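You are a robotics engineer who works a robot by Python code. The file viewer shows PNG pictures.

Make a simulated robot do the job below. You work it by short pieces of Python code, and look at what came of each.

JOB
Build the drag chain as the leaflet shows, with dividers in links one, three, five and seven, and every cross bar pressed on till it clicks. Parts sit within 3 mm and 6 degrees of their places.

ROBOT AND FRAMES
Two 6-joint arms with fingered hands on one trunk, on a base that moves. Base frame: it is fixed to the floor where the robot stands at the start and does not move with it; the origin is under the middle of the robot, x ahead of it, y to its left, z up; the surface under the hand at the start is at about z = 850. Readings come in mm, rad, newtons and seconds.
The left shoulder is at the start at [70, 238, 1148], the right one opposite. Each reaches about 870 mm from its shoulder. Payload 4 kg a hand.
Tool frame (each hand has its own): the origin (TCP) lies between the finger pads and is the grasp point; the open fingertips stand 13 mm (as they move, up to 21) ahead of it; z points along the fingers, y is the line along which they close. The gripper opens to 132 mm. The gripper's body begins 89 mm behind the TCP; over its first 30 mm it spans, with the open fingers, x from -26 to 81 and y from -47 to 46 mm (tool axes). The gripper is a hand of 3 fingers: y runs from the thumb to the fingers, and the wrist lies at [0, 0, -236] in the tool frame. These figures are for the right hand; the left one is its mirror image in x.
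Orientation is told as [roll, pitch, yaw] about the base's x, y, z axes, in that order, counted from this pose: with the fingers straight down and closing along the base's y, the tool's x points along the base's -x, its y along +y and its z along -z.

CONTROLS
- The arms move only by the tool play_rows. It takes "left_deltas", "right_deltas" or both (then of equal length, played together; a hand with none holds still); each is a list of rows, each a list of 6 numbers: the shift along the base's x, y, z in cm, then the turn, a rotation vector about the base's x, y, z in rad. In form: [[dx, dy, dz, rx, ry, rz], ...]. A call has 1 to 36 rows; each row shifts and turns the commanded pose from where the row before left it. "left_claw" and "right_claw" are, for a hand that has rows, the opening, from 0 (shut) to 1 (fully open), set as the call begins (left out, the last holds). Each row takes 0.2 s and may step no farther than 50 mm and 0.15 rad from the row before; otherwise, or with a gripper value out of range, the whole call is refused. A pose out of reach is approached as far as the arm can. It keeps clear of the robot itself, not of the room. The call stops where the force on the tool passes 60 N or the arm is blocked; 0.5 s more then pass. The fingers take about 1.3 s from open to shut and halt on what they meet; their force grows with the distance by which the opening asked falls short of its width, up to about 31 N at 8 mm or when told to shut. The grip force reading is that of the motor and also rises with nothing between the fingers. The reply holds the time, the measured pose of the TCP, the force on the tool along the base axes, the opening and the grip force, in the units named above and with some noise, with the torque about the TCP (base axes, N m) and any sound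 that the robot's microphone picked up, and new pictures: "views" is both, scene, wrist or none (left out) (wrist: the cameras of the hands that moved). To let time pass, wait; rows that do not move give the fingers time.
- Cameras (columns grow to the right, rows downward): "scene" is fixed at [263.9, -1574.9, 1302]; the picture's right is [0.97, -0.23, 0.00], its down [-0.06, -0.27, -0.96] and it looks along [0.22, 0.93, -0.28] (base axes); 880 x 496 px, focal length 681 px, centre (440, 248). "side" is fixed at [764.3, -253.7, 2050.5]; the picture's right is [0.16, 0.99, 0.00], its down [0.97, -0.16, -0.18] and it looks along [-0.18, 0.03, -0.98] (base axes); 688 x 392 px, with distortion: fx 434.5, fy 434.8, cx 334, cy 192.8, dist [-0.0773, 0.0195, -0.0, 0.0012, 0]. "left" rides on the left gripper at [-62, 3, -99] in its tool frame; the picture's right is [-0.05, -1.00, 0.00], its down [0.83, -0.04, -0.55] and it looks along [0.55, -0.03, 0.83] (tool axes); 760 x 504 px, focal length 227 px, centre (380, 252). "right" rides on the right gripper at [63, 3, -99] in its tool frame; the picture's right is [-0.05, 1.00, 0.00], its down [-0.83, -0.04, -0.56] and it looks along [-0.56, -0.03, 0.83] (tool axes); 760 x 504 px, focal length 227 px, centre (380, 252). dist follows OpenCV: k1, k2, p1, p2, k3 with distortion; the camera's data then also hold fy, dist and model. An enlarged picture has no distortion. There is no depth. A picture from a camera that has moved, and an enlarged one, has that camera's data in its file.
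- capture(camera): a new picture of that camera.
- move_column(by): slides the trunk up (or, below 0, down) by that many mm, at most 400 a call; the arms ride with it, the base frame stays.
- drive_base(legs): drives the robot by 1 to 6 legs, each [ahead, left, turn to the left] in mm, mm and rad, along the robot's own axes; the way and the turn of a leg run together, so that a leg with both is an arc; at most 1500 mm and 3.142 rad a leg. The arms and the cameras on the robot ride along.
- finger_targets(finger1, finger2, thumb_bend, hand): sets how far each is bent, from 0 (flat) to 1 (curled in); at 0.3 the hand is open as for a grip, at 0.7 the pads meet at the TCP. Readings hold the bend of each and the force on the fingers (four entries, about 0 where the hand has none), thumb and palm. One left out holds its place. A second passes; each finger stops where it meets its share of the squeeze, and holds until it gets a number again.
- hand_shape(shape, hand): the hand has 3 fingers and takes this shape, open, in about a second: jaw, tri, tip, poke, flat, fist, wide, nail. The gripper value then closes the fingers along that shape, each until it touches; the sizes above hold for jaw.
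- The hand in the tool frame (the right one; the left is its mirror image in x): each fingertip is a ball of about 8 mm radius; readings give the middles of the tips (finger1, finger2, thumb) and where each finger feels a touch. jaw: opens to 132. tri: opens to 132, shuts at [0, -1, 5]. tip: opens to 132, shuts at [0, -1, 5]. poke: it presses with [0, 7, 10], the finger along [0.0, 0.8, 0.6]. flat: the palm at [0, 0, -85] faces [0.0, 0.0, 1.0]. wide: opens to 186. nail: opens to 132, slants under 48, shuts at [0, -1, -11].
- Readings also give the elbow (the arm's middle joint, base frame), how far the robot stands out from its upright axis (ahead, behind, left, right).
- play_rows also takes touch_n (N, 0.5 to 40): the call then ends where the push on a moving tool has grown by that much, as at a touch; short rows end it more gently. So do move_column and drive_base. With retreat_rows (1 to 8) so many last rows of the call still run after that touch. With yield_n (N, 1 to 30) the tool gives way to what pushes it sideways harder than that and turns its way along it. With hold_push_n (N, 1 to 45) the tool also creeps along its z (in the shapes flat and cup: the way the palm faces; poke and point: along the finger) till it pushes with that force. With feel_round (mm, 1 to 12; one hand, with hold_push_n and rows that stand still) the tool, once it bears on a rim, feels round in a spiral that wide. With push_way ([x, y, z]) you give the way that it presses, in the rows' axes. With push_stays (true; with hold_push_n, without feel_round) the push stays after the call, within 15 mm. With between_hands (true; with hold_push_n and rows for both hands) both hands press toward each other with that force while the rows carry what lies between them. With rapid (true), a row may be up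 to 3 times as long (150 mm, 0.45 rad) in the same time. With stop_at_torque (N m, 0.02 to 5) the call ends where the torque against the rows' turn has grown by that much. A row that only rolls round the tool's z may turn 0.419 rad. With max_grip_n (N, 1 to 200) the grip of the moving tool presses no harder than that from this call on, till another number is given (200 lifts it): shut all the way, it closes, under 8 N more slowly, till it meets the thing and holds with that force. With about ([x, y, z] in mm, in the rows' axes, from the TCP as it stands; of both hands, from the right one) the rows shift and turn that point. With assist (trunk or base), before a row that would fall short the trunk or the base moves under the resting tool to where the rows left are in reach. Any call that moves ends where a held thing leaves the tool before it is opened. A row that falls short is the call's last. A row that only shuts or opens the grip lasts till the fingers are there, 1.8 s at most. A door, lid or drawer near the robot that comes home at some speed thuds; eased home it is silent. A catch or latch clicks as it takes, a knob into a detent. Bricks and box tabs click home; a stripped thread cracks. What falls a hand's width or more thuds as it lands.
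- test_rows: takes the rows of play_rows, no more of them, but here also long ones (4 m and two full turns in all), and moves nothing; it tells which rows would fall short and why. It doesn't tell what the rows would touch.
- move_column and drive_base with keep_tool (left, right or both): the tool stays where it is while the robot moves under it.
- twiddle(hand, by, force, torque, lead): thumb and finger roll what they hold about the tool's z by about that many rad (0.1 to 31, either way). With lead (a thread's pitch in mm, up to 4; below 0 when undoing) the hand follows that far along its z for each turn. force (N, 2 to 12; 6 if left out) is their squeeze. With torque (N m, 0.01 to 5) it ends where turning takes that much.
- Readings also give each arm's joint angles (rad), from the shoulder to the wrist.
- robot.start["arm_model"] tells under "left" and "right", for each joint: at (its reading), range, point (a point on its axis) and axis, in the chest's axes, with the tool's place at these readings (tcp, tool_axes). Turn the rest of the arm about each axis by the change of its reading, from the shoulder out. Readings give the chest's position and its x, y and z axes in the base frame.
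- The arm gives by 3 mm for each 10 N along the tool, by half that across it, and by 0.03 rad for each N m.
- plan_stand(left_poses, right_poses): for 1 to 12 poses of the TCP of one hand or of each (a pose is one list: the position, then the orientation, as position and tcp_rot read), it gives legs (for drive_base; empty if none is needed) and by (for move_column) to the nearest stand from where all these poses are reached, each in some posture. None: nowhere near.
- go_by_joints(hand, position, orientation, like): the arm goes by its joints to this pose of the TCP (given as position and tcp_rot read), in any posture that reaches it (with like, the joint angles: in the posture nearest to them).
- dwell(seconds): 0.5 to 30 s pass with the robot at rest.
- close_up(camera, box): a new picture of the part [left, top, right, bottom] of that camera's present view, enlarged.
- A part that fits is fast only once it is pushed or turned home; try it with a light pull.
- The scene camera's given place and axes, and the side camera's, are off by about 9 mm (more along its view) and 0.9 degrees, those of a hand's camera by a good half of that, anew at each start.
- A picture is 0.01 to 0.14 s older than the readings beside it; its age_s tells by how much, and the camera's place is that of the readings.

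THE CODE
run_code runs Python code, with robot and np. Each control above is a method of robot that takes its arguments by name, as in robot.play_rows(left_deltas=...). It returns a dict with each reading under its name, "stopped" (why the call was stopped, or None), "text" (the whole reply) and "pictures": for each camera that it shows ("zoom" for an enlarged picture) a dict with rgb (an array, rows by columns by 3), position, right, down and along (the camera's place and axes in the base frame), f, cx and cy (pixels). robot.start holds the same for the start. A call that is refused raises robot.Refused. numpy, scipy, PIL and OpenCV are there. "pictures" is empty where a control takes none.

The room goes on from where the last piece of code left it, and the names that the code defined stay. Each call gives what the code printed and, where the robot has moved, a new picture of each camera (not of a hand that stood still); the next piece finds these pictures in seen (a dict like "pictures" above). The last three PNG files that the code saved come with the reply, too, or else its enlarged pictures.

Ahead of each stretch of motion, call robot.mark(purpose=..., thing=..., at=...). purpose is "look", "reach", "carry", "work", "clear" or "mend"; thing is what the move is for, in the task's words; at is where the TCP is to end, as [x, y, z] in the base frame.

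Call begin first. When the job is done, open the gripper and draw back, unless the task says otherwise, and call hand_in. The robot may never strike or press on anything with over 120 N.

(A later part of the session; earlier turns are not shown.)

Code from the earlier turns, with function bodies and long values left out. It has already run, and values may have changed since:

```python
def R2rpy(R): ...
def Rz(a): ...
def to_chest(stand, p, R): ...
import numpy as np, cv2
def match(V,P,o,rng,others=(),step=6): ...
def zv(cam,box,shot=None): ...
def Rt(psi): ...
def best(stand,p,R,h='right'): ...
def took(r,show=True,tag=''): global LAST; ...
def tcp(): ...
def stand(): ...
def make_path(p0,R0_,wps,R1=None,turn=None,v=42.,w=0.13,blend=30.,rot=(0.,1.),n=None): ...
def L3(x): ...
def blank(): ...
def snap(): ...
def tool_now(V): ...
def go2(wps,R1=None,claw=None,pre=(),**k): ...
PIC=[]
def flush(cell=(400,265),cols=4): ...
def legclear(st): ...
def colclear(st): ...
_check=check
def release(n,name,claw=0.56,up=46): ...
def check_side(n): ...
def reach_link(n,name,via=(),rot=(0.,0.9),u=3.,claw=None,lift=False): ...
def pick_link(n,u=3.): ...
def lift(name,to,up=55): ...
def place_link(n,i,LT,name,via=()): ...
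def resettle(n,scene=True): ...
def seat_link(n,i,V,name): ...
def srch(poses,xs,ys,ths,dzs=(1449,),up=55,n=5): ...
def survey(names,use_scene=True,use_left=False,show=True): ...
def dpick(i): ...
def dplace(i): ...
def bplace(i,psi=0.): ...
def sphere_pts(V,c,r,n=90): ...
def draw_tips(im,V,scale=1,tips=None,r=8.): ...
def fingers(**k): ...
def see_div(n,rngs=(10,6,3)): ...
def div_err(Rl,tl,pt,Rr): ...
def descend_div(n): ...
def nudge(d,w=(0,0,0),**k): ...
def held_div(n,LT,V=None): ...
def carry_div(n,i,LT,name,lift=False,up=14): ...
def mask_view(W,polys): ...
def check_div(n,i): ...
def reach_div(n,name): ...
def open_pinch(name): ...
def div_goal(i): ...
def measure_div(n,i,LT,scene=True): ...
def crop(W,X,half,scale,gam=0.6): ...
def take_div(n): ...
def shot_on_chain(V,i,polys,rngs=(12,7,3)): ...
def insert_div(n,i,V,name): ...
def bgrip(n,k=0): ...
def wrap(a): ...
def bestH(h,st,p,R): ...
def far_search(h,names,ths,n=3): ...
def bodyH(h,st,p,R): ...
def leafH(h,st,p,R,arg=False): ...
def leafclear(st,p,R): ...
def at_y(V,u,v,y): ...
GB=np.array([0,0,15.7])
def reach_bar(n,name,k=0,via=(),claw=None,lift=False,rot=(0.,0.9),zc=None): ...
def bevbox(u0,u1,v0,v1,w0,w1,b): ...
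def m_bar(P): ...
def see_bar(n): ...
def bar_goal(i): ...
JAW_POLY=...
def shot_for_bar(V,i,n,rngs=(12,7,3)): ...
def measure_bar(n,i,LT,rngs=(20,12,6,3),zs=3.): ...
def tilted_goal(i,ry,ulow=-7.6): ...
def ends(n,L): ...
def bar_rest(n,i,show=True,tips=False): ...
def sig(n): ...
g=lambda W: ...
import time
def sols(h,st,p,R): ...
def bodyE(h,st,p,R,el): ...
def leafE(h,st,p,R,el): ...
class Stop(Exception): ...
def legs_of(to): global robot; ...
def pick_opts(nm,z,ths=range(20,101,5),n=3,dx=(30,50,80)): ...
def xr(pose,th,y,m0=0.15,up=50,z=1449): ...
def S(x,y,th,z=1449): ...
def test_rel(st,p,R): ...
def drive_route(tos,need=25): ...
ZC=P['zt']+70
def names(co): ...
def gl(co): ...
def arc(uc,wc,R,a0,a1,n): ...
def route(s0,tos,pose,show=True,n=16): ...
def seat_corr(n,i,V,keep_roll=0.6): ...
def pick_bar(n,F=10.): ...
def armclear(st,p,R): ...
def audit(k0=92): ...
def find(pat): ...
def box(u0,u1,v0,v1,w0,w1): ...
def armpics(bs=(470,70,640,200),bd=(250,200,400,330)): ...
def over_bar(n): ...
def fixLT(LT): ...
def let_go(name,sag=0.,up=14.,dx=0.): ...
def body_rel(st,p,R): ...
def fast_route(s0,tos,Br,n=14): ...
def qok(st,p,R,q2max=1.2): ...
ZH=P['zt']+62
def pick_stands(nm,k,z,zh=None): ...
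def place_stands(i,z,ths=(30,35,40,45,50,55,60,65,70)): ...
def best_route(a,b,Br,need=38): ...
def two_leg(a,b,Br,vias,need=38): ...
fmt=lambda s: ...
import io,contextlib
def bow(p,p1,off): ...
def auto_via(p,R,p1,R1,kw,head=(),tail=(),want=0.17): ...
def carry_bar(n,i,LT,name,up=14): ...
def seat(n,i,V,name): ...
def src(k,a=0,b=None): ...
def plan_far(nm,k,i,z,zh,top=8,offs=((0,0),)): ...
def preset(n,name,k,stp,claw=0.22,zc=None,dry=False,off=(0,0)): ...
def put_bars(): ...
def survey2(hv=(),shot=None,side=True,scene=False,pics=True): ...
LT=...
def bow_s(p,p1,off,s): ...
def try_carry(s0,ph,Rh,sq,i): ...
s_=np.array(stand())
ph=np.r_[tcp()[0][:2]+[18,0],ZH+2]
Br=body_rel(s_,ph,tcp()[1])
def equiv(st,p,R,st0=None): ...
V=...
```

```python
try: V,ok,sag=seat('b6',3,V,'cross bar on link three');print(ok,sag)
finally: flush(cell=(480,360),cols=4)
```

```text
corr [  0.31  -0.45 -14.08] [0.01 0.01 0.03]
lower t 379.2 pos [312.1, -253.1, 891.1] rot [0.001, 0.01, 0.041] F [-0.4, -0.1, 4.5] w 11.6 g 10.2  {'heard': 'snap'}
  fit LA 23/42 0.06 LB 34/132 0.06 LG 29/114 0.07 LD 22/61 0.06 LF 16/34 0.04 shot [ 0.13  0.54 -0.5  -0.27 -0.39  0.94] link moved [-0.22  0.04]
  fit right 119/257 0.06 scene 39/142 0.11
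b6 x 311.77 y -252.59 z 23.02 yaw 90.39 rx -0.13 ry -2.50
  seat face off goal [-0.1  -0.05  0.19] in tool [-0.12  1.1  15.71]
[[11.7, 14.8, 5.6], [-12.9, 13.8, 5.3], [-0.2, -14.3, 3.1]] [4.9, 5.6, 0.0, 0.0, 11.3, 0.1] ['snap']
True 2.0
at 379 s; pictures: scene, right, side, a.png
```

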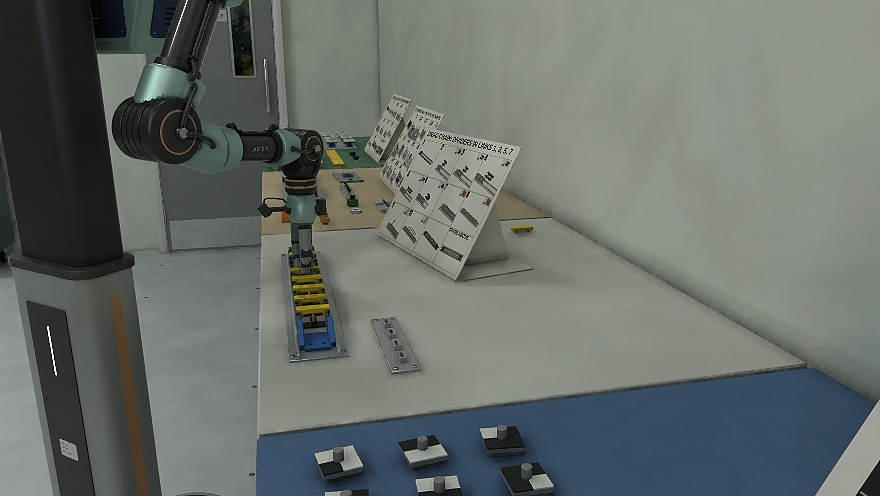

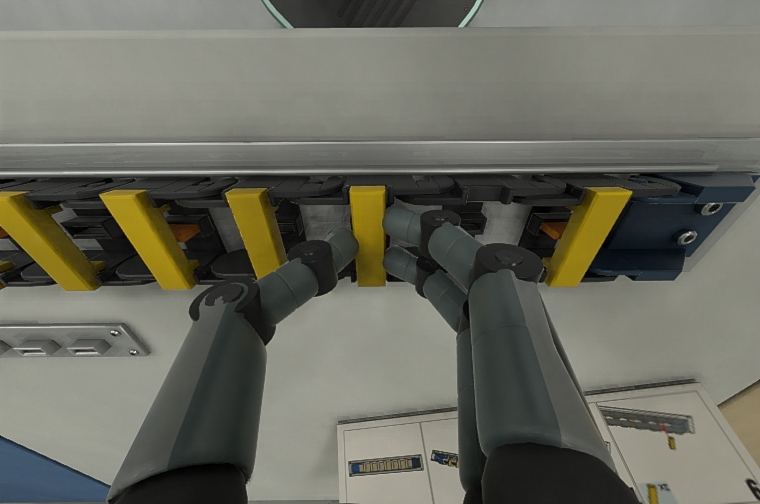

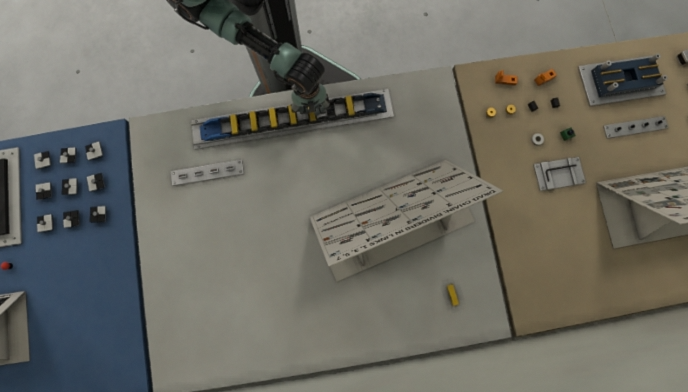

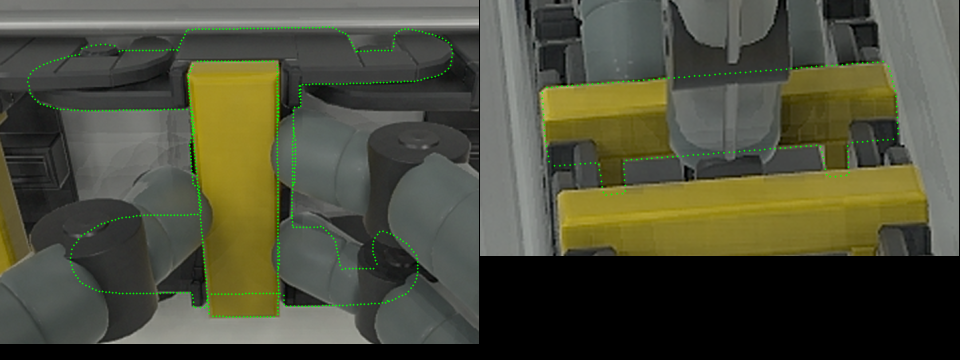

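```python
def hand_survey(poly,scene=False):
    Vh=snap();HV=[mask_view(zv('right',b,Vh.shot),poly) for b in([0,150,200,310],[170,150,400,310],[360,140,590,300],[560,130,760,290])]
    return survey2(HV,Vh.shot,scene=scene)
try:
    print('before');hand_survey(JAW_POLY);PIC.clear()
    robot.mark(purpose='work',thing='ease link three to its place along the rail',at=L3(tcp()[0]+[0,-2.5,0]))
    r=took(robot.play_rows(right_deltas=[[0,-0.05,0.1,0,0,0],[0,-0.12,0,0,0,0],[0,-0.12,0,0,0,0]],touch_n=8.),tag='ease')
    print('after');hand_survey(JAW_POLY)
finally: flush(cell=(660,480),cols=3)
```

```text
before
Traceback (most recent call last):
  File "code144", line 5, in <module>
    print('before');hand_survey(JAW_POLY);PIC.clear()
                    ~~~~~~~~~~~^^^^^^^^^^
  File "code144", line 3, in hand_survey
    return survey2(HV,Vh.shot,scene=scene)
  File "code136", line 11, in survey2
    Ms=[match(W,P,OB[n],rng,[OB[m] for m in names if m!=n]+(occl(n) if n in CH else []),step=4) for W in Ws for n in names];Ms=[m for m in Ms if m]
        ~~~~~^^^^^^^^^^^^^^^^^^^^^^^^^^^^^^^^^^^^^^^^^^^^^^^^^^^^^^^^^^^^^^^^^^^^^^^^^^^^^^^^^^
IndexError: index 760 is out of bounds for axis 1 with size 760
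at 379 s; pictures: none, as the robot has not moved
```

```python
_match0=match
def match(V,P,o,rng,others=(),step=6):
    if getattr(V,'bad',None) is not None and V.bad.shape==V.rgb.shape[:2]: V.bad=np.pad(V.bad,((0,12),(0,12)),constant_values=1)
    return _match0(V,P,o,rng,others,step)
try:
    print('before');hand_survey(JAW_POLY);PIC.clear()
    robot.mark(purpose='work',thing='ease link three to its place along the rail',at=L3(tcp()[0]+[0,-2.5,0]))
    r=took(robot.play_rows(right_deltas=[[0,-0.05,0.1,0,0,0],[0,-0.12,0,0,0,0],[0,-0.12,0,0,0,0]],touch_n=8.),tag='ease')
    print('after');hand_survey(JAW_POLY)
finally: flush(cell=(660,480),cols=3)
```

```text
before
   1 LA [0.44 0.28 0.53] 310 bar [0.93 0.09 1.1 ] 58
   2 LB [-0.15  1.15  0.47] 252
   3 LG [-0.54  1.74  0.26] 245 bar [-0.53  1.47  0.51] 54
   4 LD [0.33 2.01 0.06] 243 bar [-0.11  1.96  0.09] 61
   5 LF [ 0.25  1.69 -0.06] 324 bar [ 0.34  1.74 -0.7 ] 69
   6 LC [0.66 1.51 0.25] 271 bar [ 0.75  1.53 -0.87] 94
   7 LE [ 0.45  1.61 -0.18] 159 bar [ 0.6   1.71 -0.03] 24
   8 END [ 0.57  1.79 -0.29] 116
ease t 380.1 pos [311.9, -255.3, 891.6] rot [0.001, 0.012, 0.041] F [0.5, 1.1, 2.2] w 11.6 g 9.9  
after
   1 LA [0.33 0.25 0.46] 297 bar [0.88 0.05 1.24] 70
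   2 LB [ 0.07  0.01 -0.02] 277
   3 LG [-0.46 -0.31  0.67] 259 bar [-0.17  1.75  0.73] 35
   4 LD [0.21 0.15 0.03] 251 bar [-0.13  0.13 -0.17] 60
   5 LF [ 0.15  0.79 -0.19] 317 bar [ 0.26  0.87 -0.78] 73
   6 LC [0.54 1.46 0.15] 258 bar [ 0.64  1.54 -1.26] 75
   7 LE [ 0.32  1.75 -0.16] 162 bar [ 0.53  1.78 -0.14] 27
   8 END [ 0.42  1.83 -0.28] 115
at 380 s; pictures: scene, side, a.png
```

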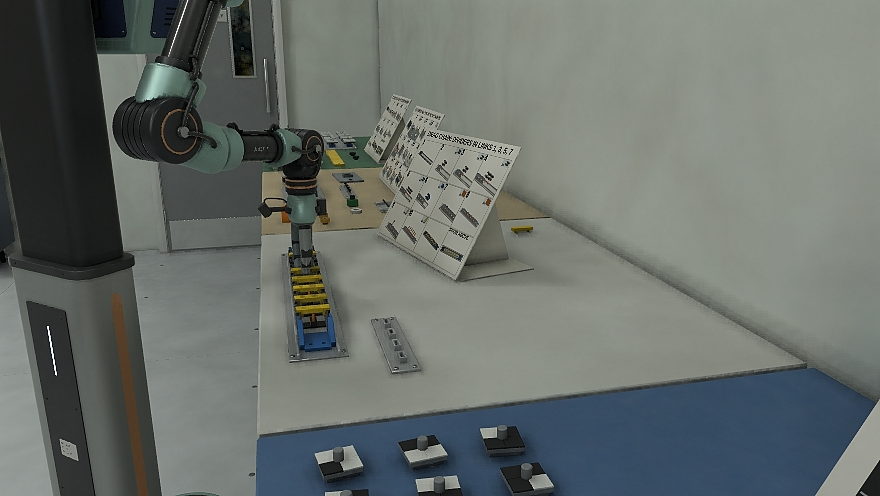

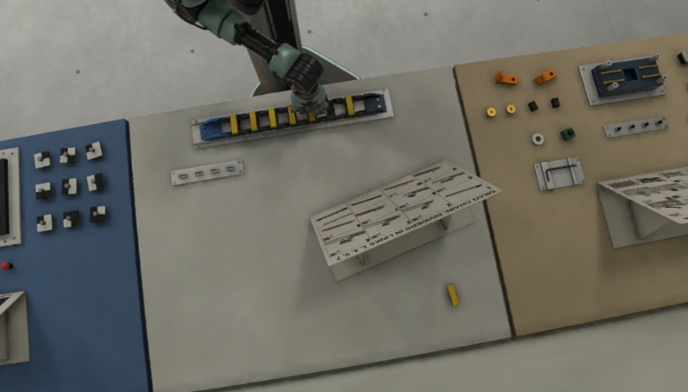

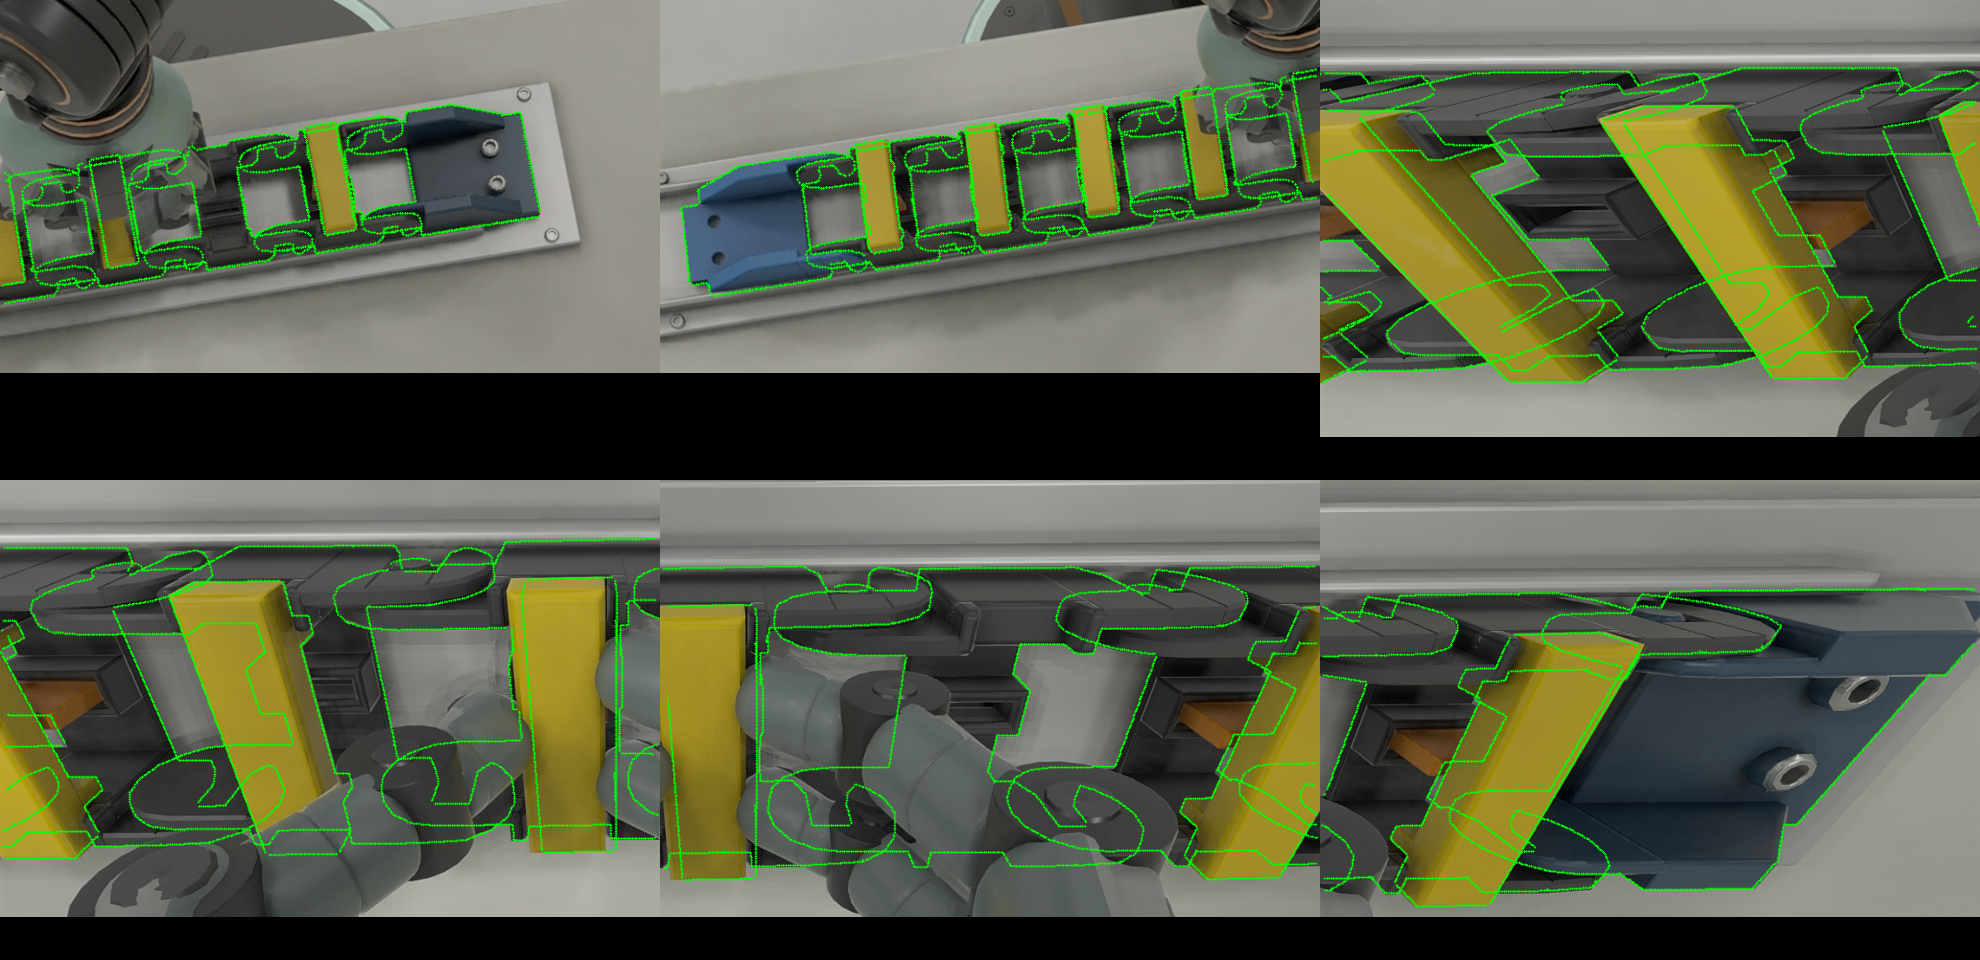

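```python
p,R=tcp();robot.mark(purpose='clear',thing='cross bar on link three',at=L3(p+[0,0,14]))
took(robot.play_rows(right_deltas=[[0,0,0.12,0,0,0],[0,0,0.15,0,0,0],[0,0,0.45,0,0,0],[0,0,0.8,0,0,0]],right_claw=0.17),tag='let go')
zc_=stand()[3];print(stand());t0=time.time()
# the last bar lies farthest: drive with the trunk as it is, and come down to it with the trunk
def far7(k,dzs=(30,40,50)):
    g,psi=bgrip('b7',k);R=Rt(wrap(psi));out=[]
    for th in range(60,91,5):
        xm=colclear((0,0,np.radians(th)))
        for x in(xm-34,xm-46):
            for y in range(-200,-79,20):
                if legclear(np.array((x,y,np.radians(th))))<36: continue
                for dz in dzs:
                    s=S(x,y,th,zc_-dz);q=best(s,g,R)[0]
                    if q is None or q[2]<0.42 or q[1]>1.15: continue
                    sh=S(x,y,th,zc_);h=np.r_[g[:2],g[2]+dz+22]
                    if qok(sh,h,R)<0: continue
                    Br=body_rel(sh,h,R);out.append((round(armclear(s,g,R)[0]),round(x),y,th,dz,round(float(q[2]),2),fast_route(stand(),[sh],Br)[0].round().tolist(),fast_route(sh,[S(-5,-205,48,zc_)],Br)[0].round().tolist()))
    return sorted(out,reverse=True)
for k in(1,0):
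    print(k);[print('  ',o) for o in far7(k)[:10]]
print(time.time()-t0);blank()
```

```text
let go t 381.3 pos [310.7, -256.0, 906.0] rot [0.001, 0.012, 0.041] F [-1.0, -0.2, -0.9] w 21.5 g 0.1  
(-3.5, -259.2, np.float64(0.8317300985607782), 1466.4)
1
   (37, 118, -120, 75, 30, 0.45, [26.0, 47.0, 34.0], [9.0, 47.0, 34.0])
   (37, 112, -140, 80, 40, 0.43, [37.0, 60.0, 34.0], [21.0, 60.0, 34.0])
   (37, 106, -140, 85, 50, 0.48, [43.0, 51.0, 34.0], [30.0, 51.0, 34.0])
   (36, 112, -120, 80, 40, 0.53, [36.0, 41.0, 34.0], [22.0, 41.0, 34.0])
   (35, 126, -120, 70, 30, 0.44, [10.0, 50.0, 34.0], [-11.0, 50.0, 34.0])
   (33, 118, -140, 75, 40, 0.45, [23.0, 67.0, 34.0], [9.0, 67.0, 34.0])
   (33, 112, -120, 80, 50, 0.61, [32.0, 41.0, 34.0], [19.0, 41.0, 34.0])
   (33, 112, -160, 80, 50, 0.42, [35.0, 80.0, 34.0], [20.0, 80.0, 34.0])
   (32, 126, -140, 70, 40, 0.42, [6.0, 69.0, 34.0], [-13.0, 69.0, 34.0])
   (31, 112, -140, 80, 50, 0.54, [32.0, 60.0, 34.0], [17.0, 60.0, 34.0])
0
   (37, 118, -120, 75, 30, 0.45, [34.0, 47.0, 34.0], [22.0, 47.0, 34.0])
   (37, 112, -140, 80, 40, 0.43, [49.0, 60.0, 34.0], [40.0, 60.0, 34.0])
   (37, 106, -140, 85, 50, 0.48, [66.0, 51.0, 34.0], [54.0, 51.0, 34.0])
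   (36, 112, -120, 80, 40, 0.53, [50.0, 41.0, 34.0], [37.0, 41.0, 34.0])
   (35, 126, -120, 70, 30, 0.44, [20.0, 50.0, 34.0], [-2.0, 50.0, 34.0])
   (33, 118, -140, 75, 40, 0.45, [40.0, 67.0, 34.0], [21.0, 67.0, 34.0])
   (33, 112, -120, 80, 50, 0.61, [54.0, 41.0, 34.0], [38.0, 41.0, 34.0])
   (33, 112, -160, 80, 50, 0.42, [56.0, 80.0, 34.0], [41.0, 80.0, 34.0])
   (32, 126, -140, 70, 40, 0.42, [20.0, 69.0, 34.0], [-1.0, 69.0, 34.0])
   (31, 112, -140, 80, 50, 0.54, [56.0, 60.0, 34.0], [41.0, 60.0, 34.0])
1.7007088661193848
at 381 s; pictures: scene, right, side
```

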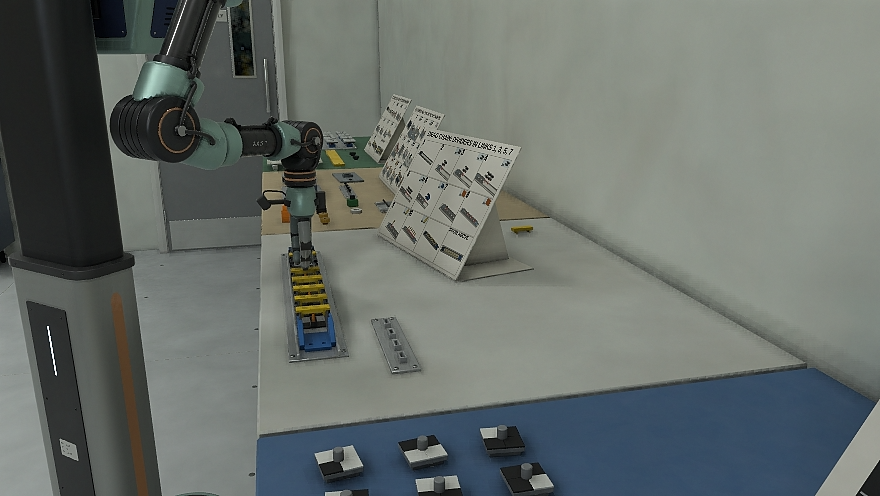

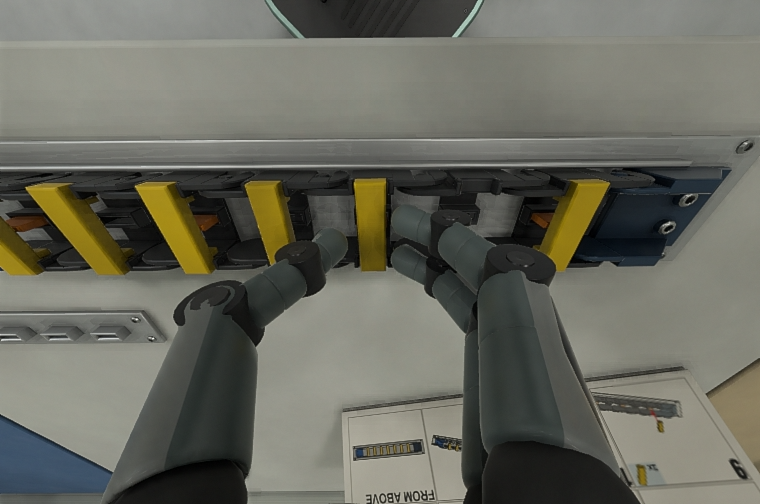

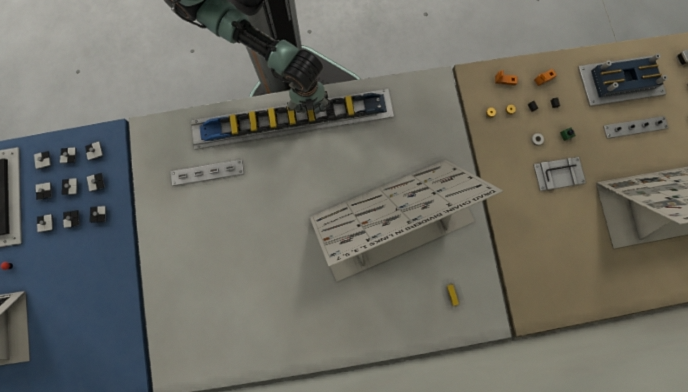

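```python
SP=S(105,-140,85,zc_)
for k in(1,0):
    g7,psi7=bgrip('b7',k);R7=Rt(wrap(psi7));h=g7+[0,0,54];Br=body_rel(SP,h,R7);print('k',k,best(SP,h,R7)[0],best(S(105,-140,85,zc_-54),g7,R7)[0],armclear(S(105,-140,85,zc_-54),g7,R7))
    for sq in[(20,-190,50),(0,-205,48),(15,-170,42),(10,-140,35),(0,-260,55),(20,-130,35),(-20,-250,48)]:
        q_=S(*sq,zc_);print('  ',sq,fast_route(SP,[q_],Br,24)[0].round(),best(q_,bplace(2)[0]+[0,0,35],Rt(0))[0],try_carry(SP,h,R7,q_,2))
blank()
```

```text
k 1 [ 0.07  1.02  0.5   1.21 -1.13 -1.14] [ 0.07  1.02  0.5   1.21 -1.13 -1.14] (np.float64(36.151333190226545), np.float64(129.04590838983933))
   (20, -190, 50) [43. 51. 35.] [-0.76 -0.06  2.26 -0.04 -1.5  -0.74] [(0, -1.0, None), (30, 0.26, 24), (60, 0.27, 1), (90, 0.27, -9)]
   (0, -205, 48) [39. 51. 35.] [-0.65 -0.07  2.21 -0.05 -1.56 -0.77] [(0, 0.19, 76), (30, 0.31, 51), (60, 0.31, 27), (90, 0.32, 4)]
   (15, -170, 42) [46. 51. 35.] [-0.69 -0.12  2.23 -0.09 -1.54 -0.91] [(0, 0.1, 100), (30, 0.29, 75), (60, 0.29, 51), (90, 0.29, 25)]
   (10, -140, 35) [44. 51. 35.] [-0.65 -0.11  2.21 -0.09 -1.56 -1.02] [(0, 0.19, 136), (30, 0.3, 111), (60, 0.3, 86), (90, 0.3, 62)]
   (0, -260, 55) [39. 51. 35.] [-0.6  -0.11  2.19 -0.09 -1.59 -0.67] [(0, 0.27, 49), (30, 0.3, 26), (60, 0.3, 2), (90, 0.3, -8)]
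   (20, -130, 35) [45. 51. 35.] [-0.7  -0.1   2.24 -0.07 -1.54 -1.02] [(0, -1.0, None), (30, 0.29, 105), (60, 0.29, 79), (90, 0.3, 55)]
   (-20, -250, 48) [39. 51. 35.] [-0.49 -0.14  2.13 -0.13 -1.63 -0.81] [(0, 0.27, 101), (30, 0.27, 77), (60, 0.27, 50), (90, 0.27, 26)]
k 0 [ 0.07  1.02  0.5   1.21 -1.13  2.  ] [ 0.07  1.02  0.5   1.21 -1.13  2.  ] (np.float64(36.151333190226545), np.float64(129.04590838983933))
   (20, -190, 50) [48. 51. 35.] [-0.76 -0.06  2.26 -0.04 -1.5  -0.74] [(0, -1.0, None), (30, 0.26, 24), (60, 0.26, 2), (90, 0.26, -17)]
   (0, -205, 48) [46. 51. 35.] [-0.65 -0.07  2.21 -0.05 -1.56 -0.77] [(0, 0.19, 78), (30, 0.31, 55), (60, 0.31, 33), (90, 0.31, 10)]
   (15, -170, 42) [49. 51. 35.] [-0.69 -0.12  2.23 -0.09 -1.54 -0.91] [(0, 0.09, 104), (30, 0.29, 80), (60, 0.29, 56), (90, 0.29, 30)]
   (10, -140, 35) [48. 51. 35.] [-0.65 -0.11  2.21 -0.09 -1.56 -1.02] [(0, 0.19, 139), (30, 0.3, 113), (60, 0.3, 88), (90, 0.3, 63)]
   (0, -260, 55) [46. 51. 35.] [-0.6  -0.11  2.19 -0.09 -1.59 -0.67] [(0, 0.26, 49), (30, 0.3, 27), (60, 0.3, 6), (90, 0.3, -11)]
   (20, -130, 35) [48. 51. 35.] [-0.7  -0.1   2.24 -0.07 -1.54 -1.02] [(0, -1.0, None), (30, 0.29, 108), (60, 0.29, 83), (90, 0.29, 58)]
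   (-20, -250, 48) [46. 51. 35.] [-0.49 -0.14  2.13 -0.13 -1.63 -0.81] [(0, 0.27, 105), (30, 0.27, 80), (60, 0.27, 54), (90, 0.27, 29)]
at 381 s; pictures: none, as the robot has not moved
```

```python
g7,psi7=bgrip('b7',1);SP=S(105,-140,85,stand()[3])
pose=preset('b7','last cross bar',1,SP,zc=g7[2]+74,dry=True,off=(4,0));c_=route(stand(),[SP],pose)[0];assert c_[0]>38
try:
    preset('b7','last cross bar',1,SP,zc=g7[2]+74,off=(4,0))
    drive_route([SP],need=30)
    V,W,Rl,tl=see_bar('b7');pt,Rr=tool_now(V);d=tl+Rl@GB-pt;print(d,armclear(stand(),*tcp()))
    for dz in(45,50,54): s_=np.array(stand());s_[3]-=dz;print(dz,best(s_,tcp()[0]+d,tcp()[1])[0],armclear(s_,tcp()[0]+d,tcp()[1]))
    armpics((420,50,600,200),(350,170,530,340))
finally: flush(cell=(500,400),cols=4)
```

```text
bow 30 margin 0.30 21 rows; every row is in reach
  rows 20 margins [0.32 0.37 0.3  1.36 0.42 1.92] jump 0.20 elbow zmin 1191
  leaflet clearance 100
[[ 311. -256.  906.]
 [ 311. -256.  910.]
 [ 312. -257.  921.]
 [ 325. -264.  929.]
 [ 348. -277.  930.]
 [ 377. -293.  931.]] [2, 2, 2, 2, 0, -2, -4] -0.6089632322177403
  route clearances (leaflet, legs, column) [46. 51. 35.] hand ends at [886.  41. 942.]
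  bow 30 margin 0.30 21 rows; every row is in reach
go(m0.30) t 386.5 pos [728.1, -587.9, 940.6] rot [-0.001, 0.002, -0.572] F [1.0, 1.3, -0.5] w 27.8 g 0.1  
  route clearances (leaflet, legs, column) [46. 51. 35.] hand ends at [883.  42. 941.]
drive t 389.2 pos [884.9, 31.9, 940.9] rot [0.0, 0.004, 0.071] F [0.1, -0.6, -0.1] w 27.8 g 0.0  
  stand [108.0, -141.5, 1.471]
  fit b7/ri 161/163 0.16
  seen b7 moved [-0.12  0.03  0.24  3.22]
[ -3.82   9.13 -72.29] (np.float64(98.2408953289841), np.float64(153.558949035653))
45 [ 0.22  0.98  0.36  1.12 -1.13 -1.21] (np.float64(39.038948071927045), np.float64(127.99922104861517))
50 [ 0.16  1.    0.44  1.15 -1.14 -1.16] (np.float64(36.661233500184274), np.float64(127.99922104861517))
54 [ 0.12  1.01  0.48  1.18 -1.15 -1.14] (np.float64(35.39605873282864), np.float64(127.99922104861517))
at 389 s; pictures: scene, right, left, side, b.png, a.png
```

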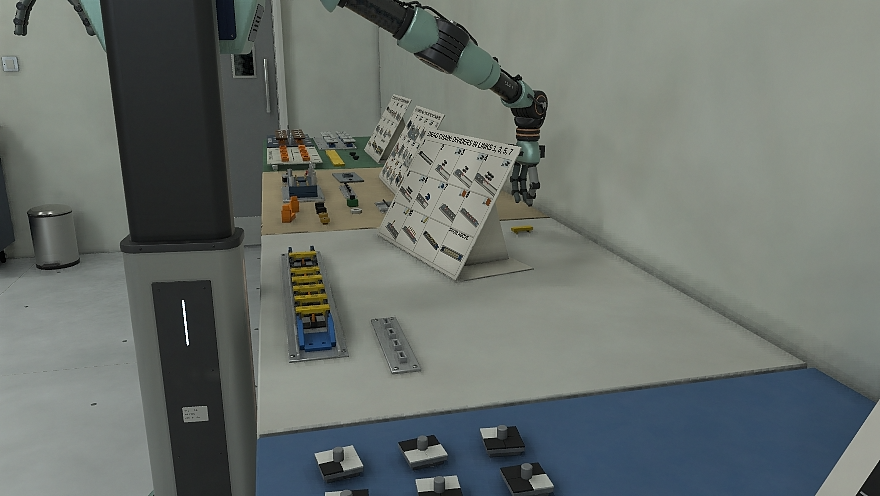

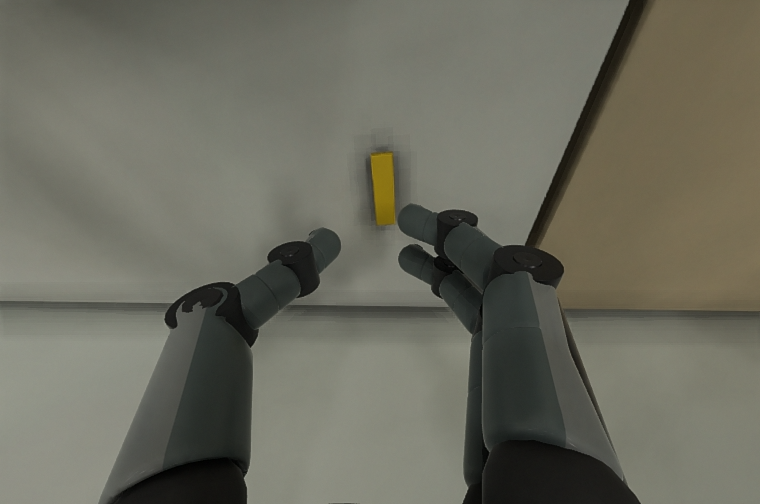

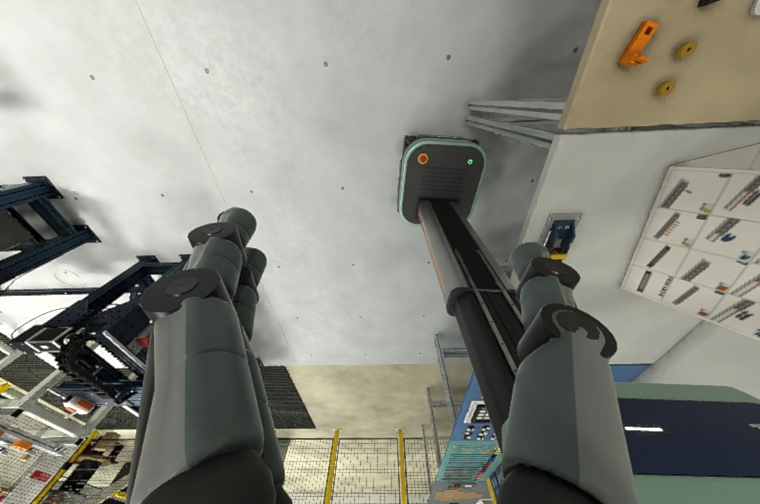

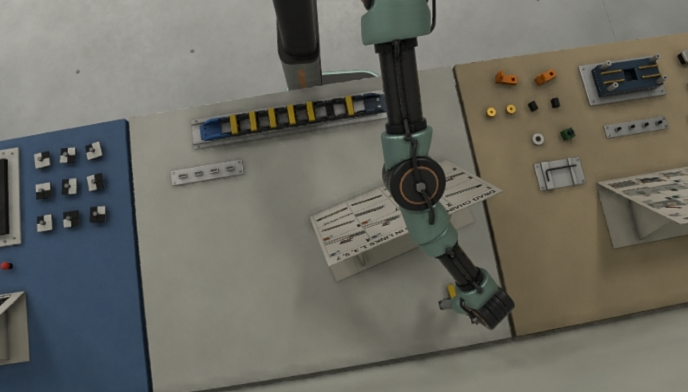

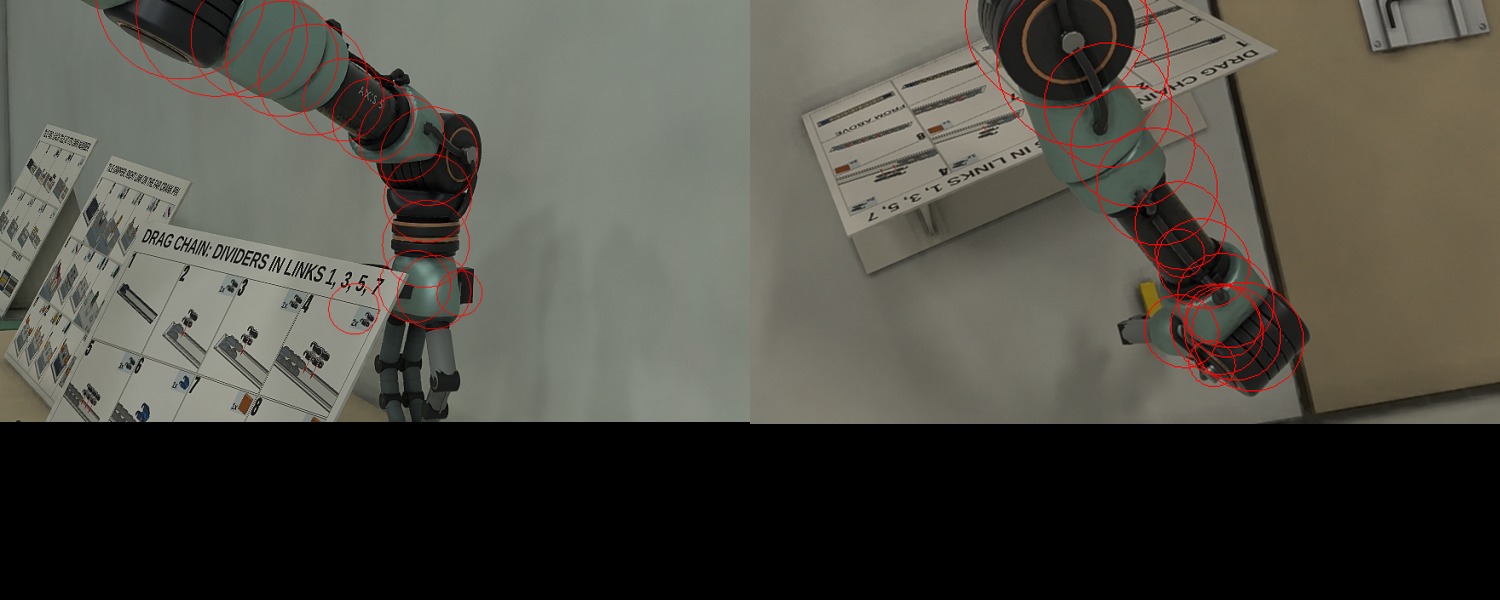

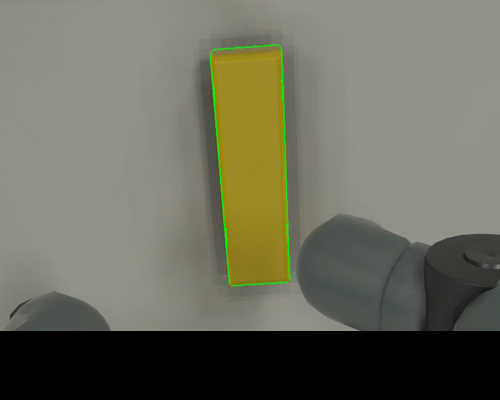

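```python
try:
    took(robot.move_column(by=-49.),tag='column')
    LT=fixLT(pick_bar('b7'))
    robot.mark(purpose='carry',thing='cross bar for link two',at=L3(bplace(2)[0]))
    took(robot.move_column(by=56.),tag='column')
    SQ=S(12,-172,42,stand()[3]);print(route(stand(),[SQ],tcp())[0],try_carry(stand(),*tcp(),SQ,2))
finally: flush(cell=(480,360),cols=4)
```

```text
column t 390.4 pos [885.1, 30.5, 892.7] rot [0.002, 0.004, 0.071] F [0.6, -0.3, 0.1] w 27.8 g 0.1  
  fit b7/ri 132/166 0.12
  seen b7 moved [0.32 1.97 0.58 0.06]
  shift [ -3.05  10.95 -24.72]
lower t 392.1 pos [881.7, 44.7, 869.0] rot [-0.001, 0.009, 0.09] F [0.3, 0.0, -0.3] w 27.8 g 0.1  
  fit b7/ri 175/176 0.09
  seen b7 moved [-1.21  0.1  -0.22  4.61]
  grip point in tool [ 0.71 -1.35 -0.86] tcp z over table 16.29678888397393
grip t 393.6 pos [881.5, 44.3, 868.9] rot [-0.002, 0.006, 0.086] F [-0.1, 0.4, 0.1] w 12.3 g 10.0  
   [[11.5, 14.8, 4.9], [-12.5, 14.9, 4.9], [-0.4, -13.9, 3.4]] [4.9, 4.7, 0.0, 0.1, 9.6, 0.1]
column t 394.9 pos [880.5, 43.8, 925.2] rot [-0.002, 0.008, 0.087] F [0.5, 0.3, 0.0] w 11.9 g 10.3  
  route clearances (leaflet, legs, column) [44. 50. 37.] hand ends at [ 709. -560.  925.]
[44.1  50.35 36.94] [(0, 0.29, 97), (30, 0.3, 72), (60, 0.3, 47), (90, 0.3, 24)]
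at 395 s; pictures: scene, right, left, side, a.png
```

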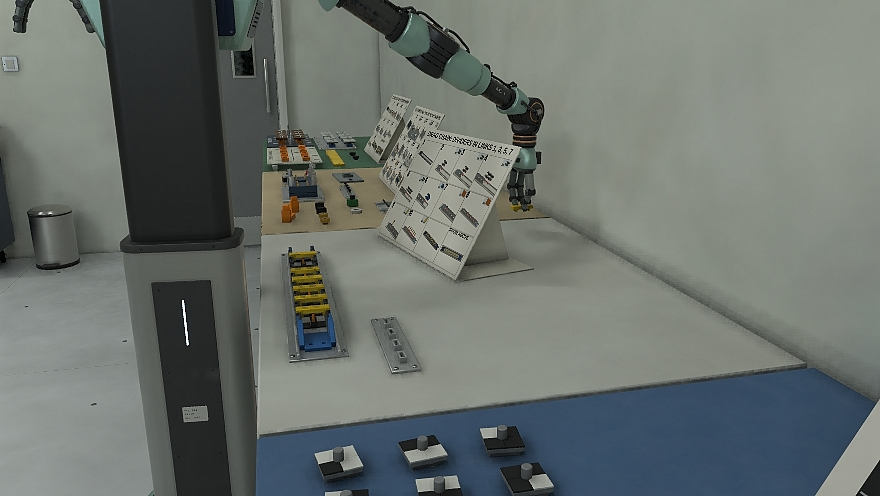

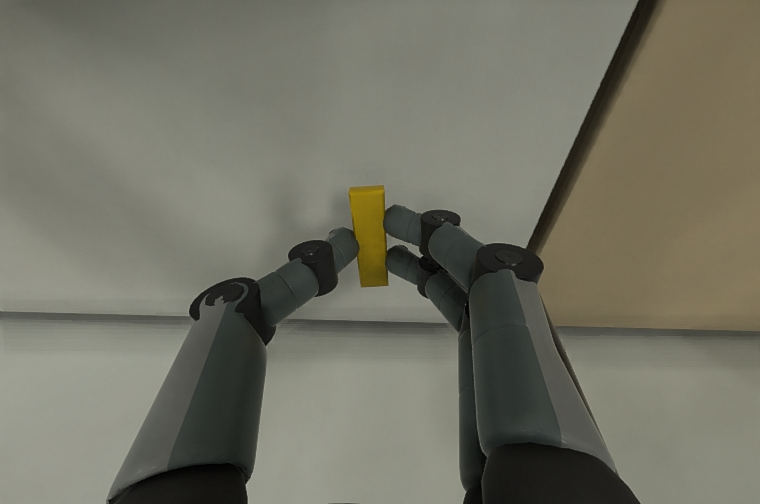

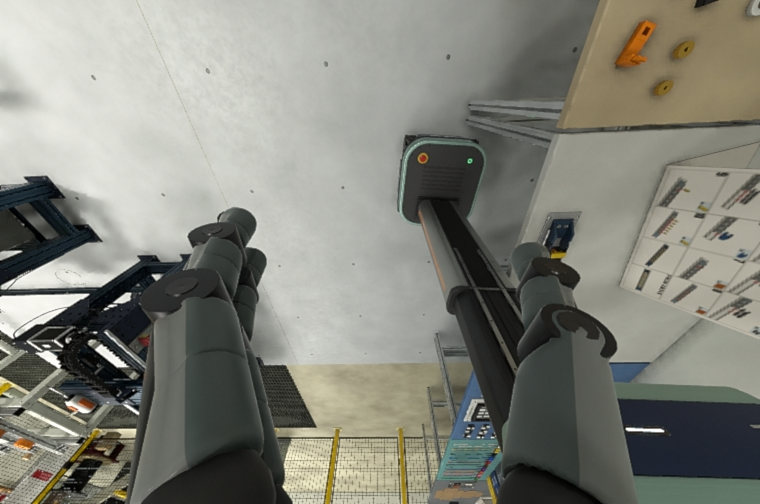

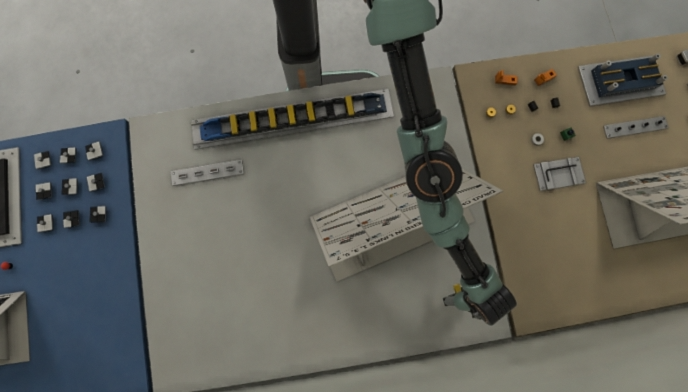

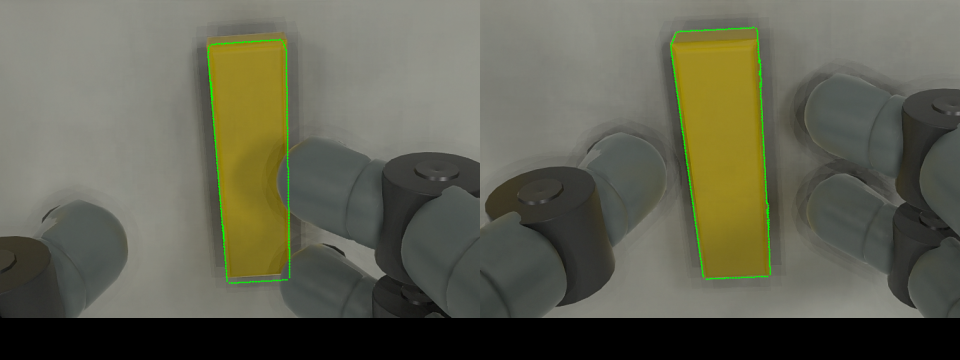

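```python
try:
    SQ=S(10,-170,42,stand()[3]);drive_route([SQ],need=30)
    put_bars()
    carry_bar('b7',2,LT,'cross bar for link two')
    V=measure_bar('b7',2,LT)
finally: flush(cell=(700,500),cols=2)
```

```text
route clearances (leaflet, legs, column) [43. 50. 37.] hand ends at [ 707. -558.  925.]
drive t 397.4 pos [710.6, -555.8, 925.1] rot [-0.002, 0.004, -0.642] F [0.0, 0.8, -0.6] w 11.9 g 9.8  
  stand [8.8, -168.8, 0.74]
  bow 0 margin 0.28 22 rows; every row is in reach
go(m0.28) t 402.7 pos [314.6, -199.1, 905.1] rot [-0.002, 0.0, -0.005] F [0.7, -1.2, -0.4] w 11.9 g 9.1  
  fit FIX 62/71 0.09 LA 34/89 0.10 LB 30/101 0.06 LG 33/68 0.14 LD 16/27 0.04 shot [ 0.84 -0.12  0.49  0.23 -1.27  0.46] link moved [ 0.23 -0.44]
  fit right 119/253 0.05 scene 72/140 0.11
b7 x 314.99 y -197.35 z 37.50 yaw 90.11 rx -0.06 ry -1.81
  seat face off goal [ 2.16  1.23 14.66] in tool [-0.33  1.61 14.8 ]
at 403 s; pictures: scene, right, left, side, a.png
```

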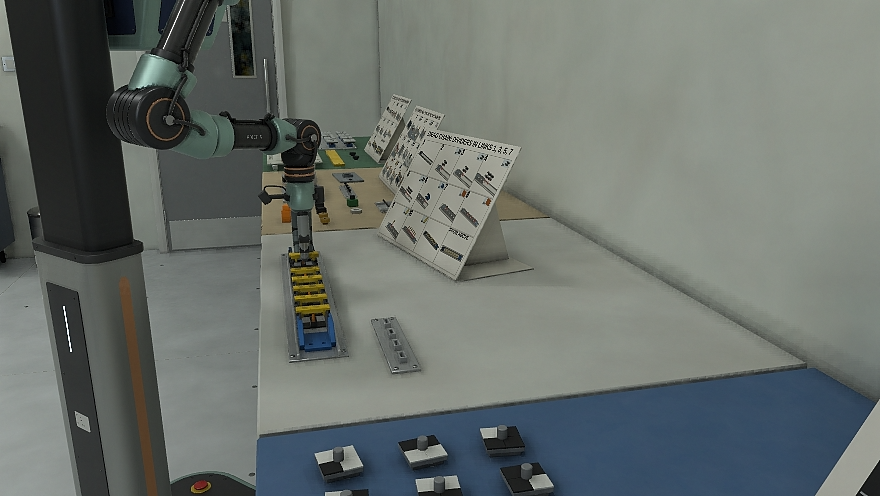

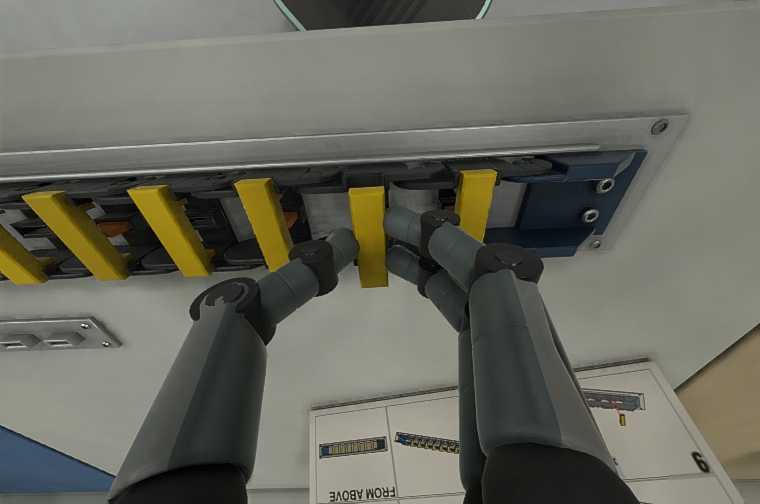

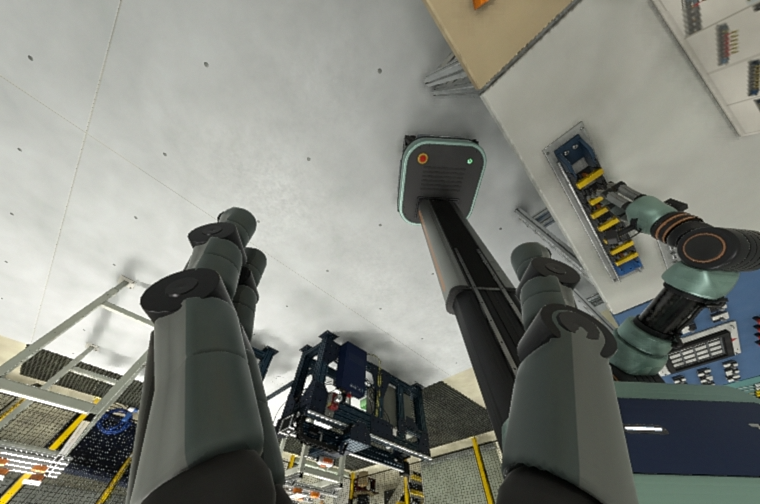

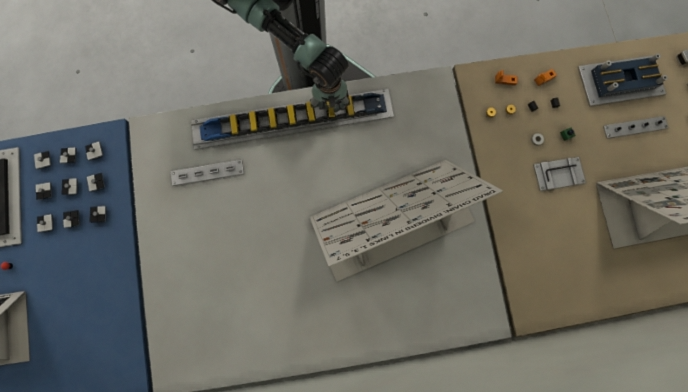

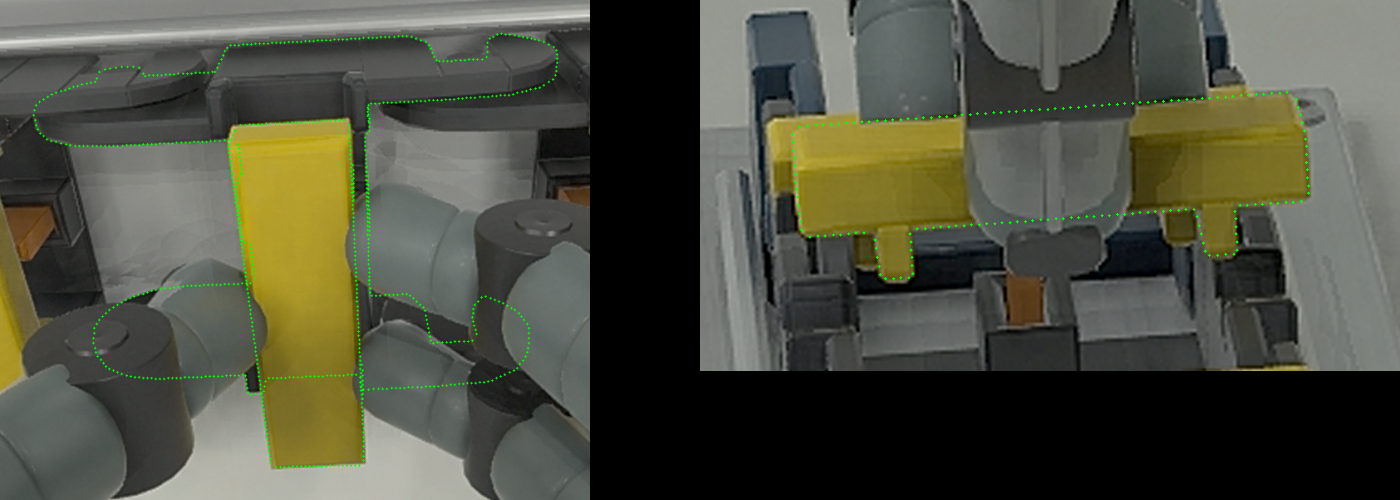

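```python
try: V,ok,sag=seat('b7',2,V,'cross bar on link two');print(ok,sag)
finally: flush(cell=(480,360),cols=4)
```

```text
corr [ -2.16  -1.24 -14.66] [ 0.    0.   -0.01]
line up t 403.4 pos [311.5, -199.8, 900.1] rot [-0.002, 0.0, -0.005] F [0.6, -0.2, -0.5] w 11.9 g 9.9  
  fit FIX 63/71 0.11 LA 25/90 0.05 LB 28/106 0.07 LG 28/66 0.10 LD 13/25 0.03 shot [-0.09 -0.04 -0.47  0.43 -0.32  1.04] link moved [-0.07 -0.29]
  fit right 121/261 0.06 scene 70/141 0.11
b7 x 312.79 y -198.83 z 33.46 yaw 90.10 rx -0.08 ry -1.39
  seat face off goal [ 0.03 -0.07 10.61] in tool [-0.33  1.52 14.79]
  corr [ -0.02   0.03 -10.62] [ 0.    0.   -0.01]
lower t 405.0 pos [312.5, -199.4, 891.0] rot [0.007, -0.002, -0.011] F [0.1, -0.9, 3.7] w 12.7 g 9.4  {'heard': 'snap'}
  fit FIX 59/69 0.06 LA 22/86 0.05 LB 27/117 0.06 LG 19/58 0.06 LD 18/31 0.07 shot [-0.83  0.45 -1.26  0.04  0.55 -0.35] link moved [ 0.04 -0.38]
  fit right 119/257 0.05 scene 37/128 0.06
b7 x 312.66 y -199.38 z 23.08 yaw 89.51 rx -0.11 ry -2.08
  seat face off goal [-0.13 -0.07  0.25] in tool [-0.35  1.24 14.28]
[[11.9, 13.3, 5.1], [-10.9, 14.1, 5.4], [0.1, -13.8, 3.7]] [5.1, 5.3, 0.1, 0.1, 11.2, 0.1] ['snap']
True 2.0
at 405 s; pictures: scene, right, side, a.png
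```

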